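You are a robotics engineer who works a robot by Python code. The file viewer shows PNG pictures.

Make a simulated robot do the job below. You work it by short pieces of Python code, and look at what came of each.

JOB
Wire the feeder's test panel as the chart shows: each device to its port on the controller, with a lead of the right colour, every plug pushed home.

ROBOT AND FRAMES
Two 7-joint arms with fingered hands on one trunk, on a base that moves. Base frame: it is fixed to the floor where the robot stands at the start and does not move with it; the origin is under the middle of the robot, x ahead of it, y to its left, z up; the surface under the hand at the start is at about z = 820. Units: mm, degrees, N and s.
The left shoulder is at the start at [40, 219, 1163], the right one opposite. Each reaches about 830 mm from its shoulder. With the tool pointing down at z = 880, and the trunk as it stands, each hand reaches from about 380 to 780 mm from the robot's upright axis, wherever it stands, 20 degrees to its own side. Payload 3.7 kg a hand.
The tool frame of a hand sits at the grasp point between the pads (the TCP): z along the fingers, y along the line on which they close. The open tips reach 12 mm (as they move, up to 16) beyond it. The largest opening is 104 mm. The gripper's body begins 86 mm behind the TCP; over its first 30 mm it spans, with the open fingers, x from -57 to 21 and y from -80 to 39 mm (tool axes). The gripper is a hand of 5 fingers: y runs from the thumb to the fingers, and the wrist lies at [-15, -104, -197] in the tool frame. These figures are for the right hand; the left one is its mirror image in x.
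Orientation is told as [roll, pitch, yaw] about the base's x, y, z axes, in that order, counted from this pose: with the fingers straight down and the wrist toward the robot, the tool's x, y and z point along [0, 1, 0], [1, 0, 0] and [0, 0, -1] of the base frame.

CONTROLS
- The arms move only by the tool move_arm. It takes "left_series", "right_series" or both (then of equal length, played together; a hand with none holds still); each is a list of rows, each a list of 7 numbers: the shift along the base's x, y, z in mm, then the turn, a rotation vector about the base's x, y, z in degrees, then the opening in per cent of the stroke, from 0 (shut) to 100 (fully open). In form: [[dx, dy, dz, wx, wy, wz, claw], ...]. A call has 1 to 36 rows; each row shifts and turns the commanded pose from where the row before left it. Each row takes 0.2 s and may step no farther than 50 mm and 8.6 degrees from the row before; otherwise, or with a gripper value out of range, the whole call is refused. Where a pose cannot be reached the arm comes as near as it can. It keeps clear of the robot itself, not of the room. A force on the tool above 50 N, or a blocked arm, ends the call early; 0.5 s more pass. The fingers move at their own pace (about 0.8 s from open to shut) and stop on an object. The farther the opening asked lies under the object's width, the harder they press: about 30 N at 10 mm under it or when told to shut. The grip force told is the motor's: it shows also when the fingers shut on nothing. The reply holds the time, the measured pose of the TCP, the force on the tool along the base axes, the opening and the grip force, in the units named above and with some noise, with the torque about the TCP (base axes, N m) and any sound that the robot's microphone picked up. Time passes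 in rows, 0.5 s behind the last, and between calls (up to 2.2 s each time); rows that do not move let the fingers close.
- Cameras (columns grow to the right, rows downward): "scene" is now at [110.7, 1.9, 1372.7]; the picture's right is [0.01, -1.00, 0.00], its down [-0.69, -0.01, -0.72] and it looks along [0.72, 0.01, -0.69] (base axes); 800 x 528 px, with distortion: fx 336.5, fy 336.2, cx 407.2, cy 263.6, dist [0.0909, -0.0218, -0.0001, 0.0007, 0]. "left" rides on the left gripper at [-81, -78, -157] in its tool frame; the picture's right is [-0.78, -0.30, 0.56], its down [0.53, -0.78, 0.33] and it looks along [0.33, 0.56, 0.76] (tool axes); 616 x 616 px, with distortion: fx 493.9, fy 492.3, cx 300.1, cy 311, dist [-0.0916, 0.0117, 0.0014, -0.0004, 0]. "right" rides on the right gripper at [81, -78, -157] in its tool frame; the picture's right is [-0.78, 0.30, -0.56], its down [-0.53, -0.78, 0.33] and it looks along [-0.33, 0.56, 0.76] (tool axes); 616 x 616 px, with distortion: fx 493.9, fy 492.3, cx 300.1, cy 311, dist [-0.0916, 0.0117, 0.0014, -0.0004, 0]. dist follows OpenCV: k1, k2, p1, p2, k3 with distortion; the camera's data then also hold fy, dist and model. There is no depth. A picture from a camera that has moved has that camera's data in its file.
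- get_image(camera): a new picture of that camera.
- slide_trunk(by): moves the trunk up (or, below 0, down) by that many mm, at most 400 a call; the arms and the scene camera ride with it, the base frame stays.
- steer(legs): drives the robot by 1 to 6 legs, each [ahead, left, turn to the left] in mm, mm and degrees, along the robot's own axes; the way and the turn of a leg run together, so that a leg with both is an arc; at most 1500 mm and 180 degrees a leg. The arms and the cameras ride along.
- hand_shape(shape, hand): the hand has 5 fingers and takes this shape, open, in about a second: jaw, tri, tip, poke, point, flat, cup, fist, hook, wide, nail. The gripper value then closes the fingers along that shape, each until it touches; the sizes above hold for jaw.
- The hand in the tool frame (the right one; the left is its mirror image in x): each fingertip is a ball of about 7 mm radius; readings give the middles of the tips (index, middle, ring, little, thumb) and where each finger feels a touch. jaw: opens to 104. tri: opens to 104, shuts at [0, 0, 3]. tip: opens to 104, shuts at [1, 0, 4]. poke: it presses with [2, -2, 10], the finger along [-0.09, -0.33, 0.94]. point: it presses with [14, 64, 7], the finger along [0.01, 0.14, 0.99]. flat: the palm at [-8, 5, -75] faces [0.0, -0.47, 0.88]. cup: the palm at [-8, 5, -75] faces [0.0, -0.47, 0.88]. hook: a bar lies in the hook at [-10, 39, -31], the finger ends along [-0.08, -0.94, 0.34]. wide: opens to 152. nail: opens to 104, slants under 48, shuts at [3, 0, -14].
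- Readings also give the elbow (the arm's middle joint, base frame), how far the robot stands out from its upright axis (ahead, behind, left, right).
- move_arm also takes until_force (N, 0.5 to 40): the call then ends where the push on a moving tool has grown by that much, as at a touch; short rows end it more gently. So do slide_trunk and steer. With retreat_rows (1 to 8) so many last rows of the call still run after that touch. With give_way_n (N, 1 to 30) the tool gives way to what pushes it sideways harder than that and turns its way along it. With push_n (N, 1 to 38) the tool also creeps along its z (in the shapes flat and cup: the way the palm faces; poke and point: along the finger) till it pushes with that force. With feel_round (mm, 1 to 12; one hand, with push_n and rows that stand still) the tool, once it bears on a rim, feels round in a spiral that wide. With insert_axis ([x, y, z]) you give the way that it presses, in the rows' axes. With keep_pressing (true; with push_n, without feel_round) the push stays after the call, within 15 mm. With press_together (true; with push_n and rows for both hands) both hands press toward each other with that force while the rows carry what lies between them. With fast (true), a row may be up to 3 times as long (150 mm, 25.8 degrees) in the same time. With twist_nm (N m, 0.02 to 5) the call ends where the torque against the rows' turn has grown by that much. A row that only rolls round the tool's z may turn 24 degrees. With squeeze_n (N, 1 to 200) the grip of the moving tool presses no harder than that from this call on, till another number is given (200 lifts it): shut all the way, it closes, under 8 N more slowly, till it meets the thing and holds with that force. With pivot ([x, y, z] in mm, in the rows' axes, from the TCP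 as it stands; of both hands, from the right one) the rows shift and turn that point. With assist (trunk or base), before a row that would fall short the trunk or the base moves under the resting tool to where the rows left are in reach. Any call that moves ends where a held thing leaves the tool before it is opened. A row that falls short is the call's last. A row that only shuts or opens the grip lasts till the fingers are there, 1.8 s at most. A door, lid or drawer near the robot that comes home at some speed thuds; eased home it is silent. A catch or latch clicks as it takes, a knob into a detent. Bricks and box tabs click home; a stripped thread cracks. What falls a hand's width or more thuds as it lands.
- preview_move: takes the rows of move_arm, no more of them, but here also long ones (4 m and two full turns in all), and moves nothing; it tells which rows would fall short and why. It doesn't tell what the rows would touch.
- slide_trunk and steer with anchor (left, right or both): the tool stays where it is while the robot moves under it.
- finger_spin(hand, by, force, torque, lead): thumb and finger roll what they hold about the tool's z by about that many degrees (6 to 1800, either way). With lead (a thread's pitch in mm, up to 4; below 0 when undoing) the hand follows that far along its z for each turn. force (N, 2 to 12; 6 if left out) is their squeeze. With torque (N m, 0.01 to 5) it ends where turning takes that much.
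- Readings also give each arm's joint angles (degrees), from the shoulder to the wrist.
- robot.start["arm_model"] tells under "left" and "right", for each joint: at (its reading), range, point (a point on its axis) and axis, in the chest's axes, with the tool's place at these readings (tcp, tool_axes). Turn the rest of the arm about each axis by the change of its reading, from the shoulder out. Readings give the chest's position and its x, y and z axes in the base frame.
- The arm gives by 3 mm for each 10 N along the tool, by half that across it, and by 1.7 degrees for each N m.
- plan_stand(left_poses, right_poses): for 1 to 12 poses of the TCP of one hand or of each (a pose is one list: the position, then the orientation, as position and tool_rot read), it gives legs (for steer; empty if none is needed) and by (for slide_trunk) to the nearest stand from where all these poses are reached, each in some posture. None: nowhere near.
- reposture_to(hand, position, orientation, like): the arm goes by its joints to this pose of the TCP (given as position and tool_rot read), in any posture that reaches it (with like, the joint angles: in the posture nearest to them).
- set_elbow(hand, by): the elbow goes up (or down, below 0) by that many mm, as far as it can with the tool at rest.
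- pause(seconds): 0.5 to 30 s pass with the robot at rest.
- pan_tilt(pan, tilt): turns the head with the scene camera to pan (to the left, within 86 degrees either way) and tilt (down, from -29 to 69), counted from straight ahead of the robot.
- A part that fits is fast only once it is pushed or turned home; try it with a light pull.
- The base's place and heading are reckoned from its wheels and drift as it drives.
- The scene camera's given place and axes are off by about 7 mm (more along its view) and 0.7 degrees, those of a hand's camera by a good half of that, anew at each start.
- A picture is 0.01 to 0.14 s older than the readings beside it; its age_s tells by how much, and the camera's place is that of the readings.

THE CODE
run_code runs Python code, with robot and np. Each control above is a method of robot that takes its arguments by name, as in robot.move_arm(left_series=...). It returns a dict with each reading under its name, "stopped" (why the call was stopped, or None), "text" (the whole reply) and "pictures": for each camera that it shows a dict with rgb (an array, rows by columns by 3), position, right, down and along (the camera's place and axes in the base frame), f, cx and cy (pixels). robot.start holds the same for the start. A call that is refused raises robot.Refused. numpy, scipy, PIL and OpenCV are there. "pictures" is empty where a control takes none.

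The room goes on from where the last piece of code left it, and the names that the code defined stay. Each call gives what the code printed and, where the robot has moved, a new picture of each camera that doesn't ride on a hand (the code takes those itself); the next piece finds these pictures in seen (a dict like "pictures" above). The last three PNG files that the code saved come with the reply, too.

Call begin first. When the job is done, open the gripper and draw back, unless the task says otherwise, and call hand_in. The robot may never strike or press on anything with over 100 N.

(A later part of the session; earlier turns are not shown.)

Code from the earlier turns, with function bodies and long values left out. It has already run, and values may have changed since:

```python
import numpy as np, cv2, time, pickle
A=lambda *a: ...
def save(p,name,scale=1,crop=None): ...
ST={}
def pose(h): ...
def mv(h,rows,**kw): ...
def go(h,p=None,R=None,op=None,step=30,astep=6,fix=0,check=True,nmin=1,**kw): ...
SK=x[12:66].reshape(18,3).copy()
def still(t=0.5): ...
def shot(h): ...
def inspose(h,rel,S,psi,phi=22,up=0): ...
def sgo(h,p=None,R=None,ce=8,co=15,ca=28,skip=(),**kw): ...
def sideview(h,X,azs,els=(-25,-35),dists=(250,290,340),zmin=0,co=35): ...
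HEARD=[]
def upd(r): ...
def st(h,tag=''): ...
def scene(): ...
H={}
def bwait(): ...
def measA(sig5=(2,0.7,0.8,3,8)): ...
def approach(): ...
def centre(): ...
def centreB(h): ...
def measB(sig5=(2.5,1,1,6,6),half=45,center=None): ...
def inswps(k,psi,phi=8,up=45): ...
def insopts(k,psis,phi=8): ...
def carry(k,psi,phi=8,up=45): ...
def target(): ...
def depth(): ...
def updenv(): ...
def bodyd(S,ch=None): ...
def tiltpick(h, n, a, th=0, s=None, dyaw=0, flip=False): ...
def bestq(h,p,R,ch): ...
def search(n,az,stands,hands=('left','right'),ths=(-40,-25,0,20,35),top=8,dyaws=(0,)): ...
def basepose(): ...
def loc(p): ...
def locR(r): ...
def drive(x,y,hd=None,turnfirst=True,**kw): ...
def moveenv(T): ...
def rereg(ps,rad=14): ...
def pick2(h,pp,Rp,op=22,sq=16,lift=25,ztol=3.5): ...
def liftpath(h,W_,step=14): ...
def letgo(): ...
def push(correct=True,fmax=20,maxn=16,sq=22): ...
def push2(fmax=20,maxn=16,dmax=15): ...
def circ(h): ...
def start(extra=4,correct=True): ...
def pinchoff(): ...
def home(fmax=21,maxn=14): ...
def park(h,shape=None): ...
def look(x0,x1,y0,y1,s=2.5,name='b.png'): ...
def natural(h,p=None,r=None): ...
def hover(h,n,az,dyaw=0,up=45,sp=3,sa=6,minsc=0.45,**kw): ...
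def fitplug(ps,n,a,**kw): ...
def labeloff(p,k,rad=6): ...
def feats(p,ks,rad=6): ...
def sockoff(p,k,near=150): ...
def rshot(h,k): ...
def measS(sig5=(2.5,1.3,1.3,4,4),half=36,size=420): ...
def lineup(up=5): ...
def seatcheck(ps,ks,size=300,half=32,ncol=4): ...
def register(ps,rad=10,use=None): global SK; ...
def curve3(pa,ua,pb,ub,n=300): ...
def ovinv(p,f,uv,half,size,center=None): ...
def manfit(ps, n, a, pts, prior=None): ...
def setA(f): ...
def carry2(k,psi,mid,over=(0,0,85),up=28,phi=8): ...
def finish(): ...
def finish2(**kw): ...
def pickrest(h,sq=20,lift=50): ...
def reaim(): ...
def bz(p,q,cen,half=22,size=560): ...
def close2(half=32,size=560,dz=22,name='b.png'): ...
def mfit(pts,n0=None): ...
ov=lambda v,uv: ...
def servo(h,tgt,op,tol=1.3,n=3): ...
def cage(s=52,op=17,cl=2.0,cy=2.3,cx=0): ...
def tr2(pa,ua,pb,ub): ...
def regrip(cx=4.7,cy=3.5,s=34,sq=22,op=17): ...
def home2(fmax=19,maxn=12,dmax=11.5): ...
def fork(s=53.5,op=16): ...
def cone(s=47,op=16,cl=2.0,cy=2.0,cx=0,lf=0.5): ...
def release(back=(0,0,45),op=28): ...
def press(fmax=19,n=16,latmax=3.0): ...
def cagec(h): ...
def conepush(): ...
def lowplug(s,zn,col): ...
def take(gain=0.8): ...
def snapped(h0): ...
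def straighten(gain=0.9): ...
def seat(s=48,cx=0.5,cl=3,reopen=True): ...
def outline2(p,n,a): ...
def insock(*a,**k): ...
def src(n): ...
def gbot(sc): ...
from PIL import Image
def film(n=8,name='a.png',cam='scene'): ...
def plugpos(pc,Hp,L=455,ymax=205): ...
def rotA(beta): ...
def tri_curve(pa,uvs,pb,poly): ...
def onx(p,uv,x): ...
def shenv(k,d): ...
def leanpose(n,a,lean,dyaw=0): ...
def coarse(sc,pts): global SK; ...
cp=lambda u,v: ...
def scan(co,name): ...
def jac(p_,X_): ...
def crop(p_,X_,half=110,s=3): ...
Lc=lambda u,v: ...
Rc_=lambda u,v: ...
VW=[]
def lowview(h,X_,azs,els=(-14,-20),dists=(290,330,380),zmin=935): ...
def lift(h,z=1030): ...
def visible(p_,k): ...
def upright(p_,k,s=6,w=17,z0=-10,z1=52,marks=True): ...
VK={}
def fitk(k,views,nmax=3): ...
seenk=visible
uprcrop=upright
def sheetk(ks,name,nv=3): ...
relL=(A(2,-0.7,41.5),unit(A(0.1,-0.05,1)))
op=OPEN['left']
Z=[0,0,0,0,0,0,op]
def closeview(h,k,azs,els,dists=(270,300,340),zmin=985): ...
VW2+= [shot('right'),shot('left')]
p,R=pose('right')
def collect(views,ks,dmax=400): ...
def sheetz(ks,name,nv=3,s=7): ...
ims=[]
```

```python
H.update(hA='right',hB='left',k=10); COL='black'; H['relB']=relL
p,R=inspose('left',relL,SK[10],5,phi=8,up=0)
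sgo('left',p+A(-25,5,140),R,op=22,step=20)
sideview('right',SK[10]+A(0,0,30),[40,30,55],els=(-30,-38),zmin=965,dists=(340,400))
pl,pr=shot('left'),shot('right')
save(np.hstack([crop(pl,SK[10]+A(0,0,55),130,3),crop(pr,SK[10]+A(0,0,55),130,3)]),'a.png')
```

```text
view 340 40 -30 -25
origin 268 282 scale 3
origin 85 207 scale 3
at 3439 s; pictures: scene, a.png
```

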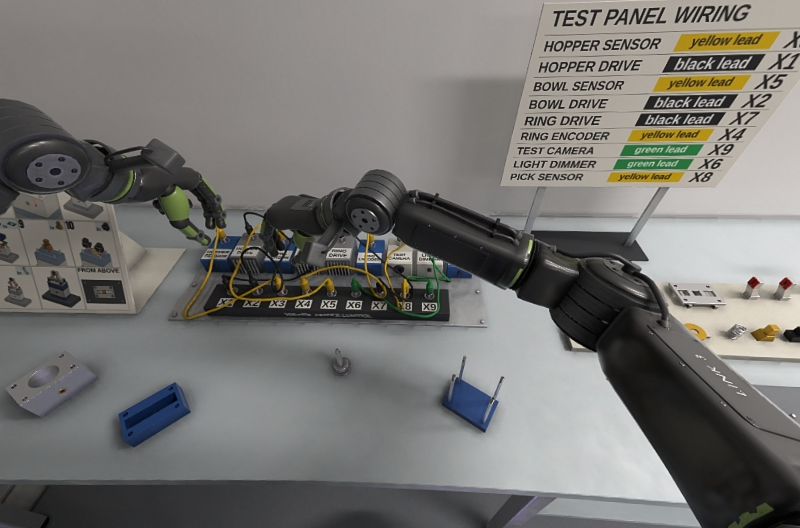

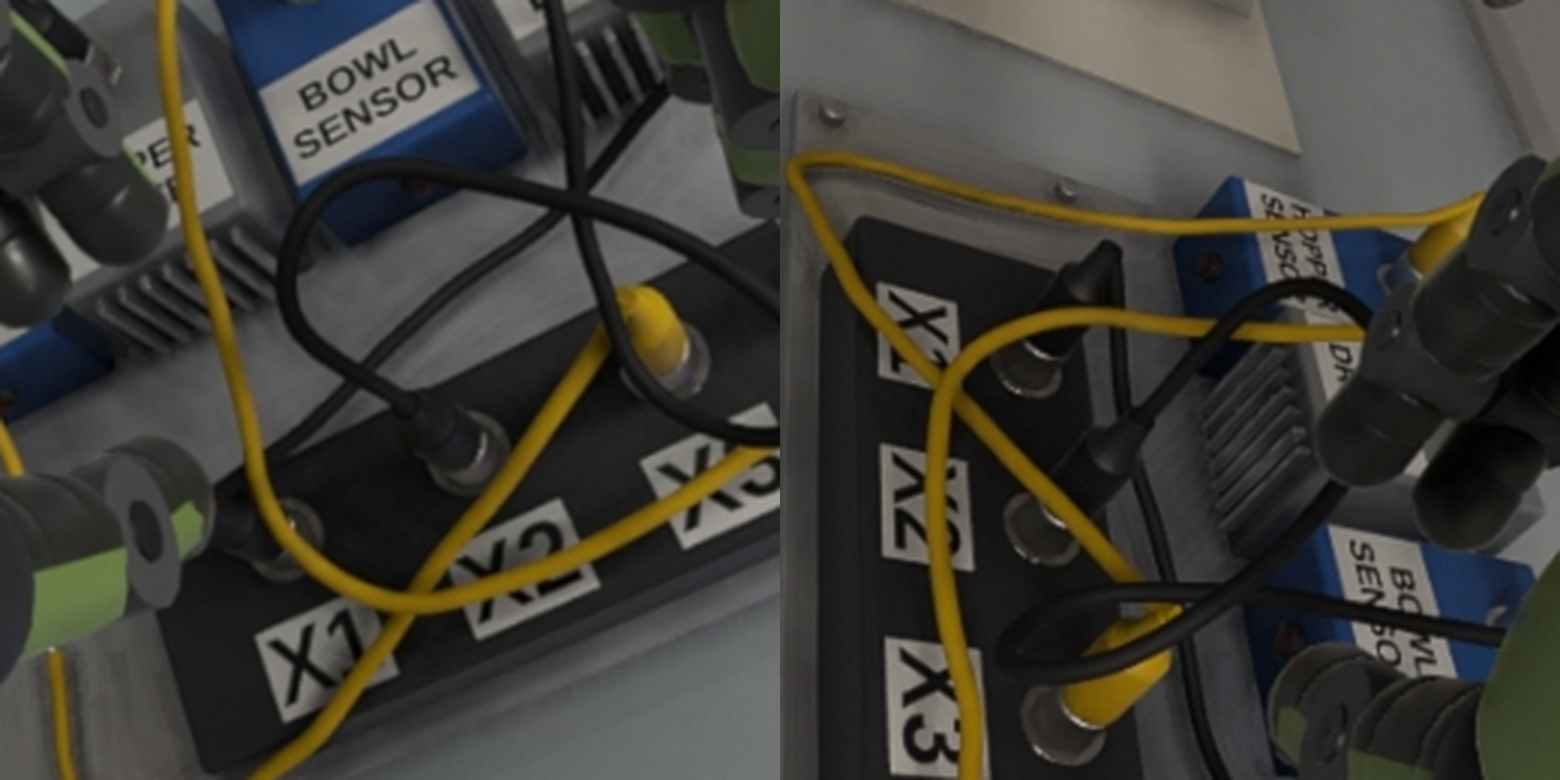

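```python
go('left',p+A(0,-8,85),R,step=10,until_force=3); print(ST['stopped'])
go('left',p+A(0,-8,28),R,step=6,until_force=3); print(ST['stopped']); st('left')
go('left',p+A(0,0,22),R,op=16,step=4,until_force=3); print(ST['stopped']); still(); st('left')
H['S']=SK[10].copy(); insock(d0=9,sig5=(2,.5,.5,3,3)); print(H['S'],H['d'],H['ax'])
close2(half=30,dz=20,size=520)
```

```text
None
None
 [706.0, 382.7, 924.5] [1.0, 0.6, 1.0] w 22.7 gf 0.1 [] 
stopped in row 3 (left hand): the held thing left the tool; the commanded pose is now the measured one
 [706.5, 391.6, 917.0] [0.45, -0.04, 0.29] w 17.6 gf 0.0 [] 
in socket: depth 10.3 axis [-0.01 -0.03 -1.  ] 0.46 4 4
[706.8  390.27 854.6 ] 10.257862947960575 [-0.01 -0.03 -1.  ]
at 3448 s; pictures: scene, a.png, b.png
```

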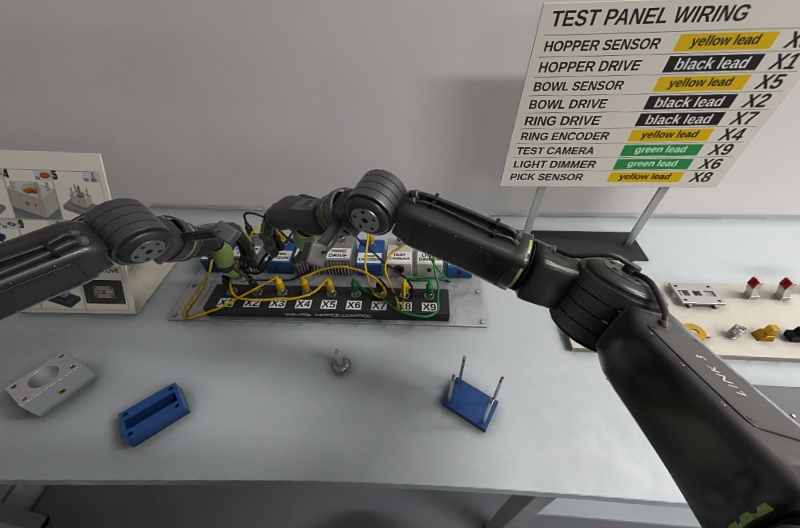

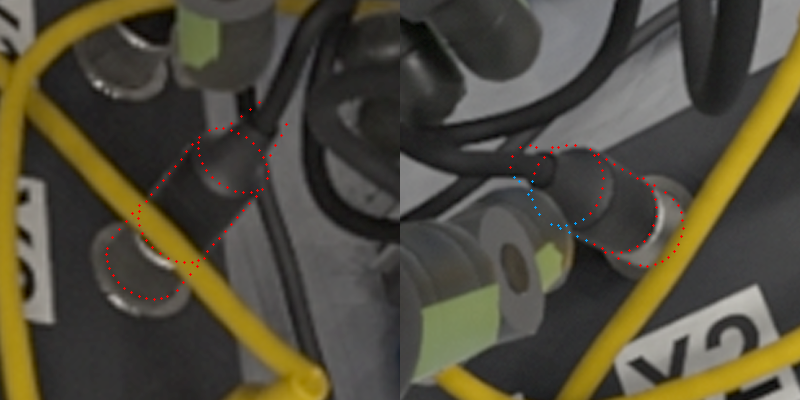

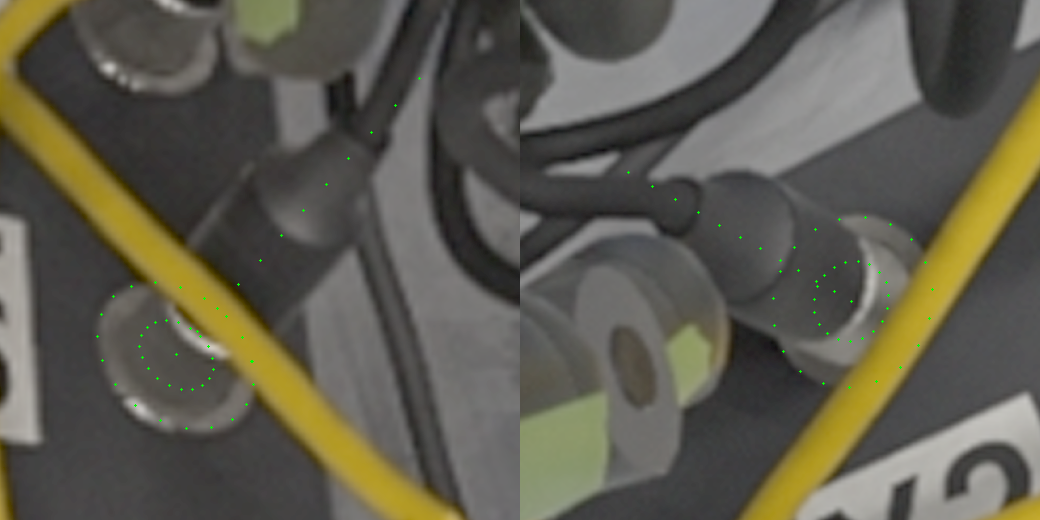

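```python
mv('left',[[0,0,0,0,0,0,28]]*3); st('left')
p,R=pose('left')
go('left',p+A(-3,-3,50),step=6,until_force=2.5); print(ST['stopped']); st('left')
go('left',p+A(-20,5,125),step=8,until_force=2.5); print(ST['stopped']); still(); st('left')
pl,pr=shot('left'),shot('right')
save(np.hstack([crop(pl,SK[10]+A(0,0,65),130,3),crop(pr,SK[10]+A(0,0,65),130,3)]),'a.png')
```

```text
[706.3, 391.7, 916.7] [-0.02, -0.16, 0.24] w 31.6 gf 0.0 [] 
None
 [702.0, 388.7, 968.1] [-0.6, 0.9, -0.9] w 31.2 gf 0.0 [] 
None
 [687.2, 397.0, 1041.8] [-0.13, 0.08, 0.03] w 31.2 gf 0.0 [] 
origin 268 296 scale 3
origin 93 198 scale 3
at 3455 s; pictures: scene, a.png
```

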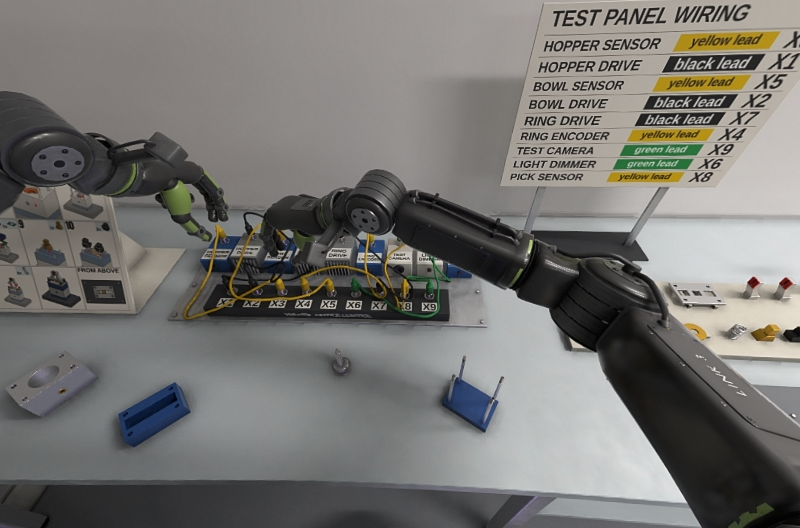

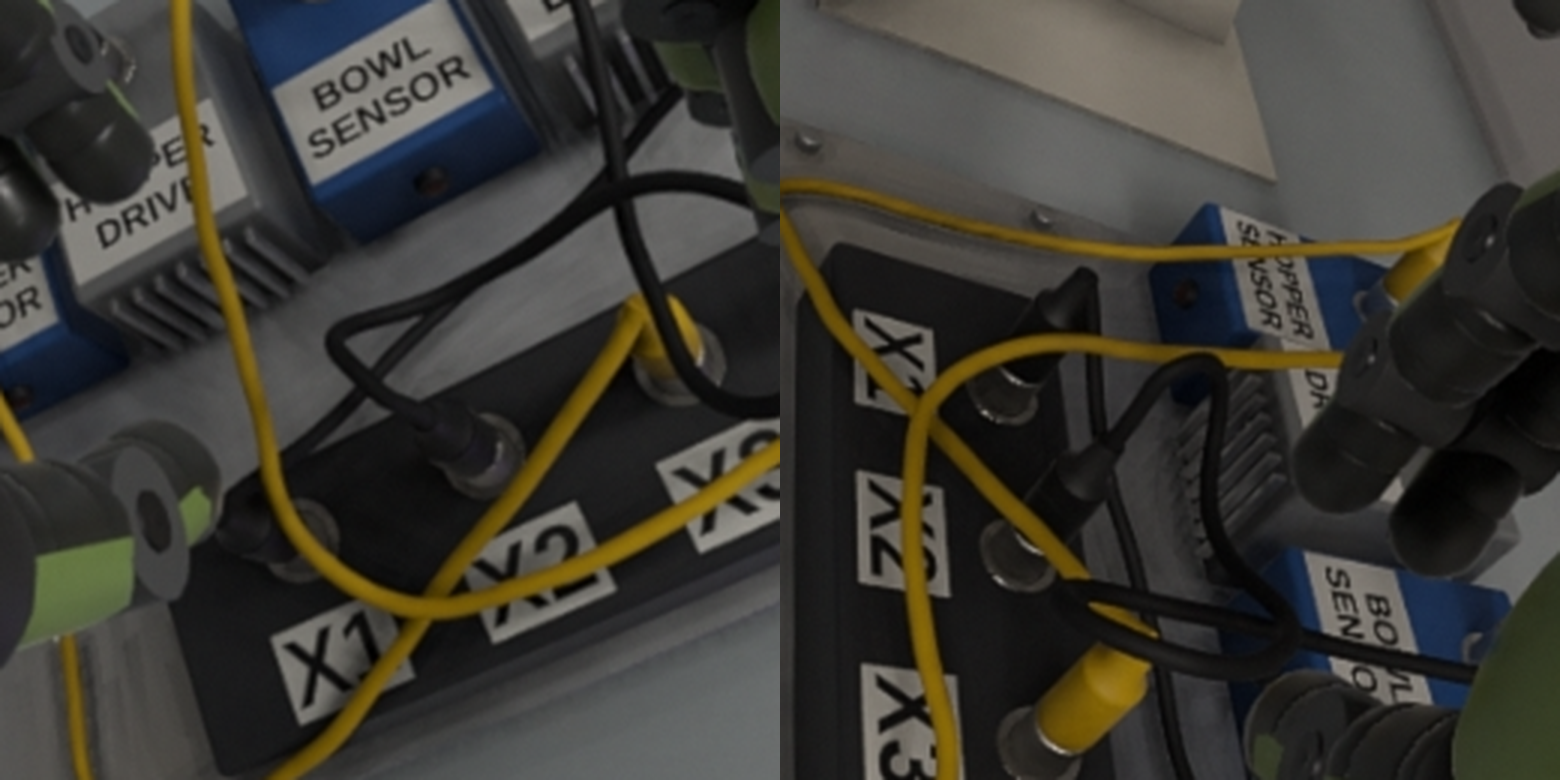

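```python
p,R=pose('right'); go('right',p+A(-10,-10,50),step=12); park('right'); park('left')
VW2=[]
closeview('right',15,[35,25],(-40,-48),dists=(290,320,350),zmin=970); lift('right',1030)
closeview('right',15,[-15,-5],(-40,-48),dists=(290,320,350),zmin=970); lift('right',1030)
closeview('right',7,[35,25],(-35,-42),dists=(290,320,350),zmin=980); lift('right',1030)
park('right')
closeview('left',15,[-45,-35],(-45,-52),dists=(290,320,350),zmin=975); lift('left',1030)
closeview('left',15,[5,15],(-45,-52),dists=(290,320,350),zmin=975); lift('left',1030)
closeview('left',7,[-5,-15],(-35,-42),dists=(290,320,350),zmin=980); lift('left',1030)
park('left')
collect(VW2,[4,5,6,7,8,12,13,14,15,16,17],420); sheetz([5,6,7,8,14,15,16,17],'a.png',4,s=6)
```

```text
view 320 35 -48 -25
view 320 -15 -48 -25
view 350 35 -35 -25
view 320 -45 -52 25
view 320 5 -52 25
view 350 -5 -35 25
4 k4 depth 9.7 [-0.  0. -1.] 0.78 [(1, 418)]
5 k5 depth 10.4 [ 0.   -0.01 -1.  ] 0.68 [(4, 405), (1, 415)]
6 k6 depth 9.4 [ 0.01  0.01 -1.  ] 0.63 [(5, 362), (4, 400), (1, 411)]
7 k7 depth 9.0 [ 0.01  0.01 -1.  ] 0.46 [(5, 360), (4, 410)]
8 k8 depth 9.7 [-0.   -0.01 -1.  ] 0.71 [(5, 374)]
12 X4 depth 9.5 [ 0.01  0.01 -1.  ] 0.61 [(0, 414)]
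13 X5 depth 10.0 [ 0.03  0.01 -1.  ] 0.57 [(3, 315), (4, 349), (1, 349), (0, 383)]
14 X6 depth 9.1 [ 0.01  0.01 -1.  ] 0.56 [(3, 319), (4, 337), (1, 338), (0, 355)]
15 X7 depth 9.7 [-0.01  0.   -1.  ] 0.61 [(3, 331), (4, 332), (0, 334), (1, 334)]
16 X8 depth 10.2 [-0.    0.01 -1.  ] 0.56 [(0, 318), (4, 335), (1, 338), (3, 350)]
17 X9 depth 9.3 [ 0.02 -0.   -1.  ] 0.56 [(5, 301), (0, 311), (4, 345), (3, 375)]
at 3492 s; pictures: scene, a.png
```

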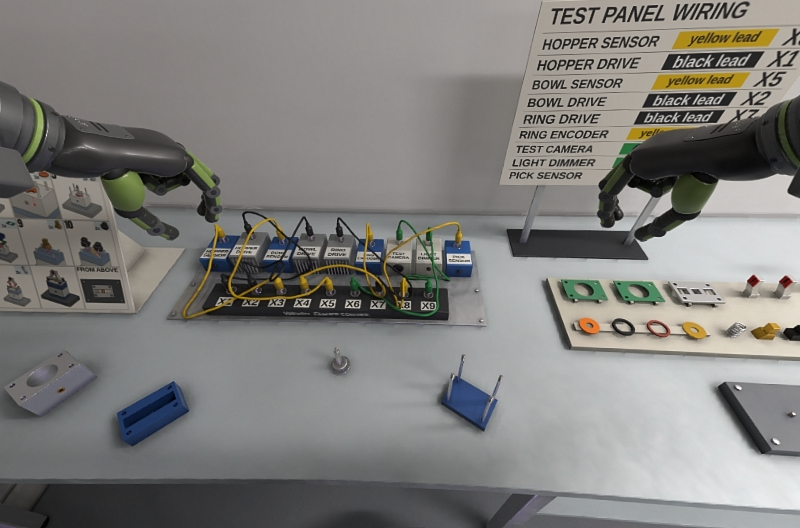

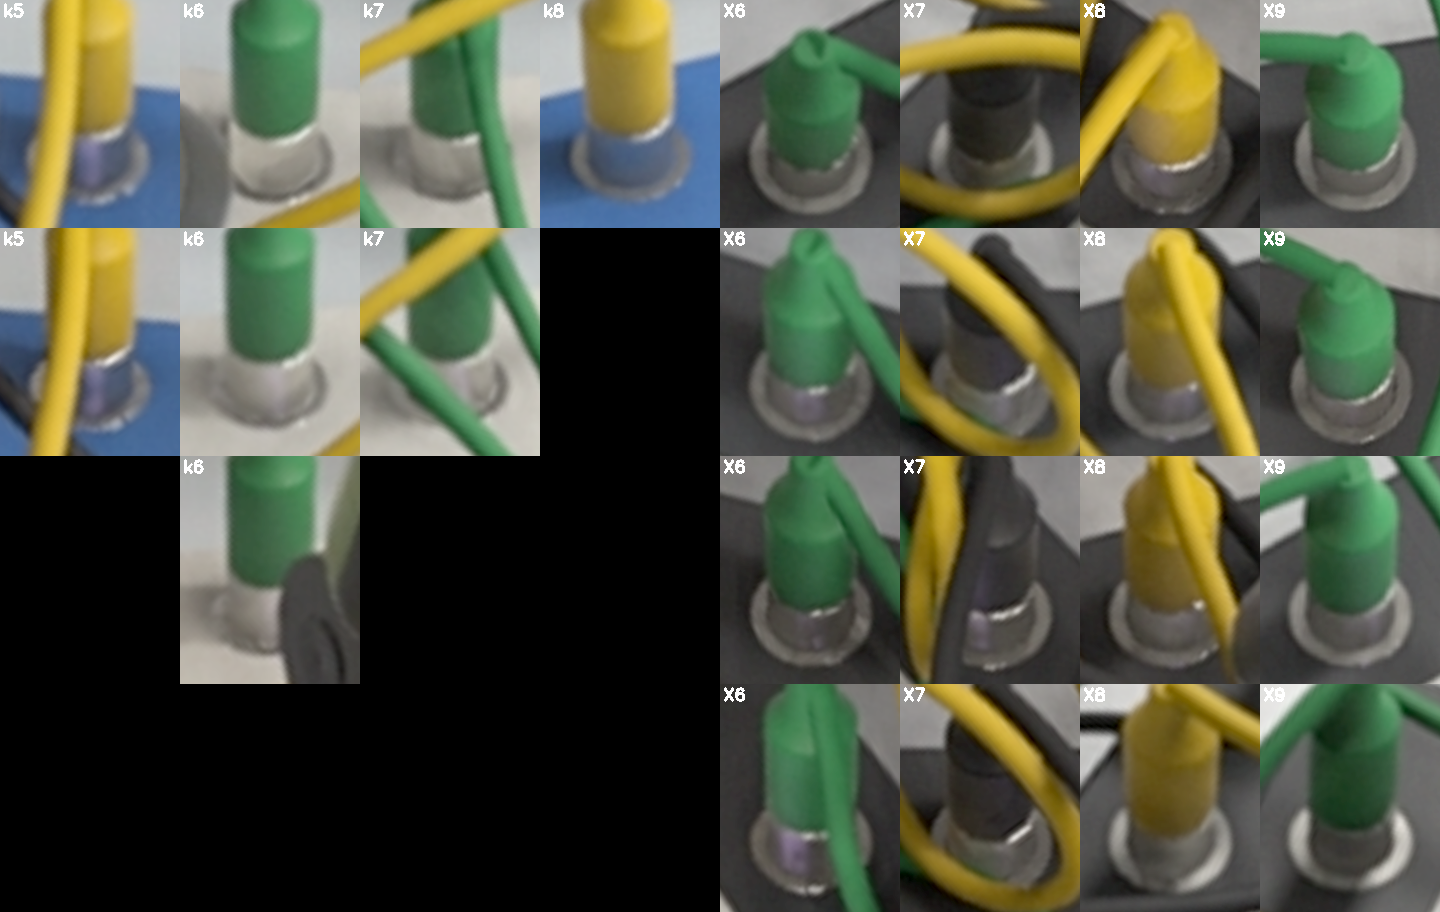

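```python
mv('left',[[0,0,0,0,0,0,100]]*4); mv('right',[[0,0,0,0,0,0,100]]*4)
drive(30,120,-4.5)
drive(10,-10,-4.5)
still(2); sc=scene(); st('left'); st('right'); print(HEARD[-3:])
s0=robot.start['pictures']['scene']['rgb']
save(np.vstack([s0,sc['rgb']]),'a.png')
im=Image.fromarray(sc['rgb']).crop((120,170,450,310)).resize((1320,560),Image.LANCZOS); save(np.array(im),'b.png')
```

```text
base [30.5, 123.5, -3.9] None
base [8.2, -12.6, -4.3] None
 [466.2, 219.1, 1121.0] [0.17, 0.02, -0.27] w 96.9 gf 0.0 [] 
 [416.4, -313.4, 1121.1] [-0.2, -0.06, 0.06] w 98.4 gf 0.1 [] 
[(2944.8, 'snap'), (3209.8, 'snap'), (3310.2, 'snap')]
at 3511 s; pictures: scene, a.png, b.png
```

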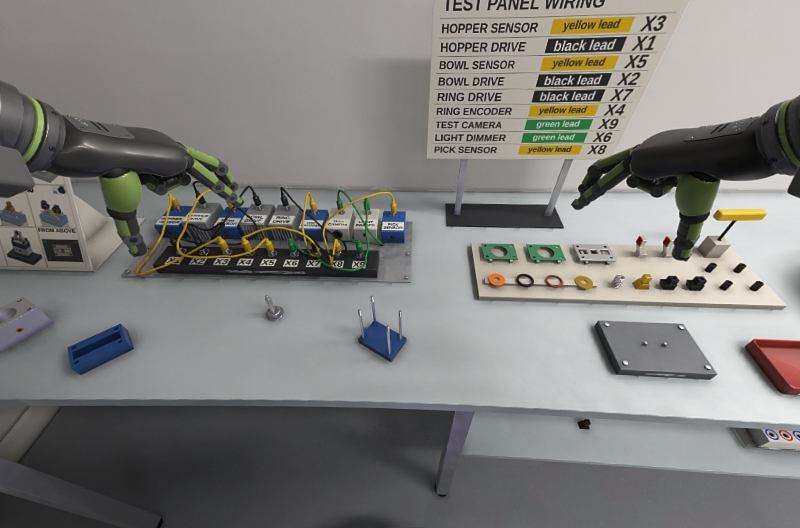

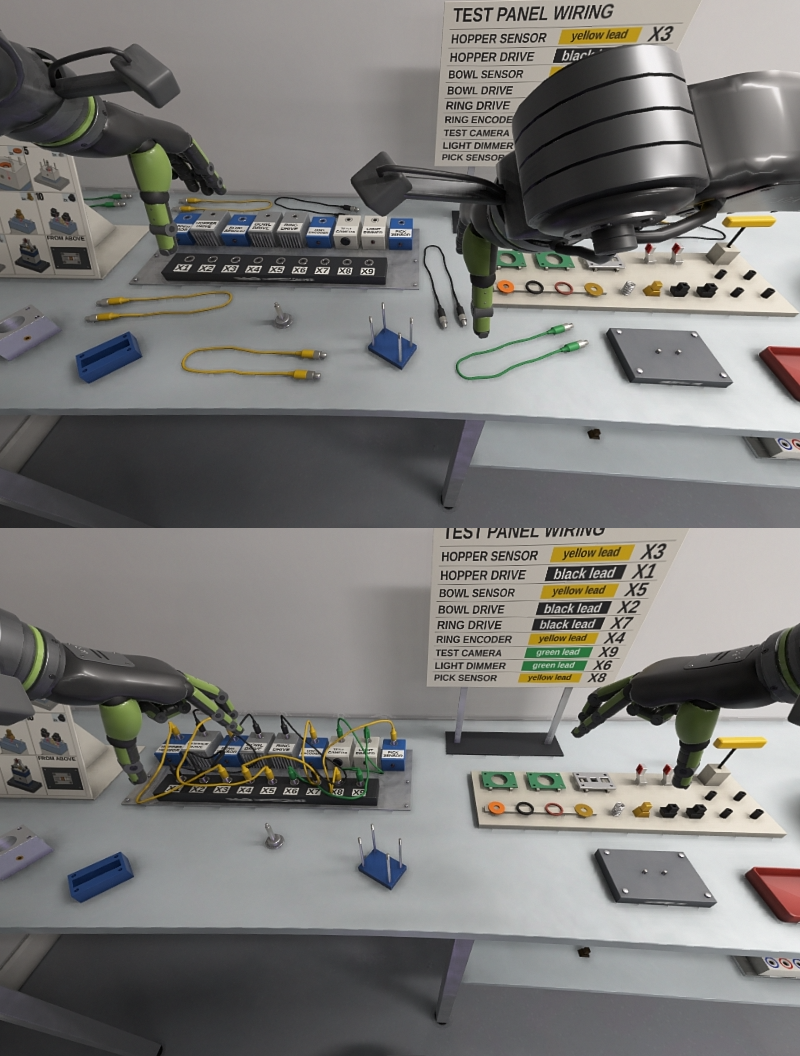

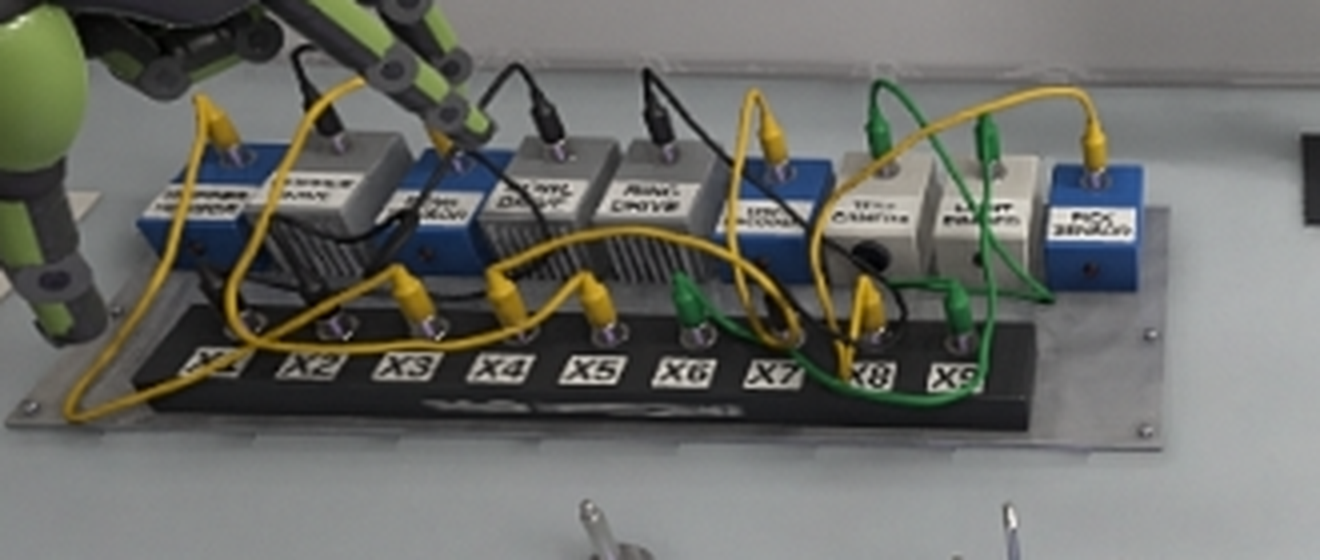

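Request:
hand_in()

```text
Handed in.
```

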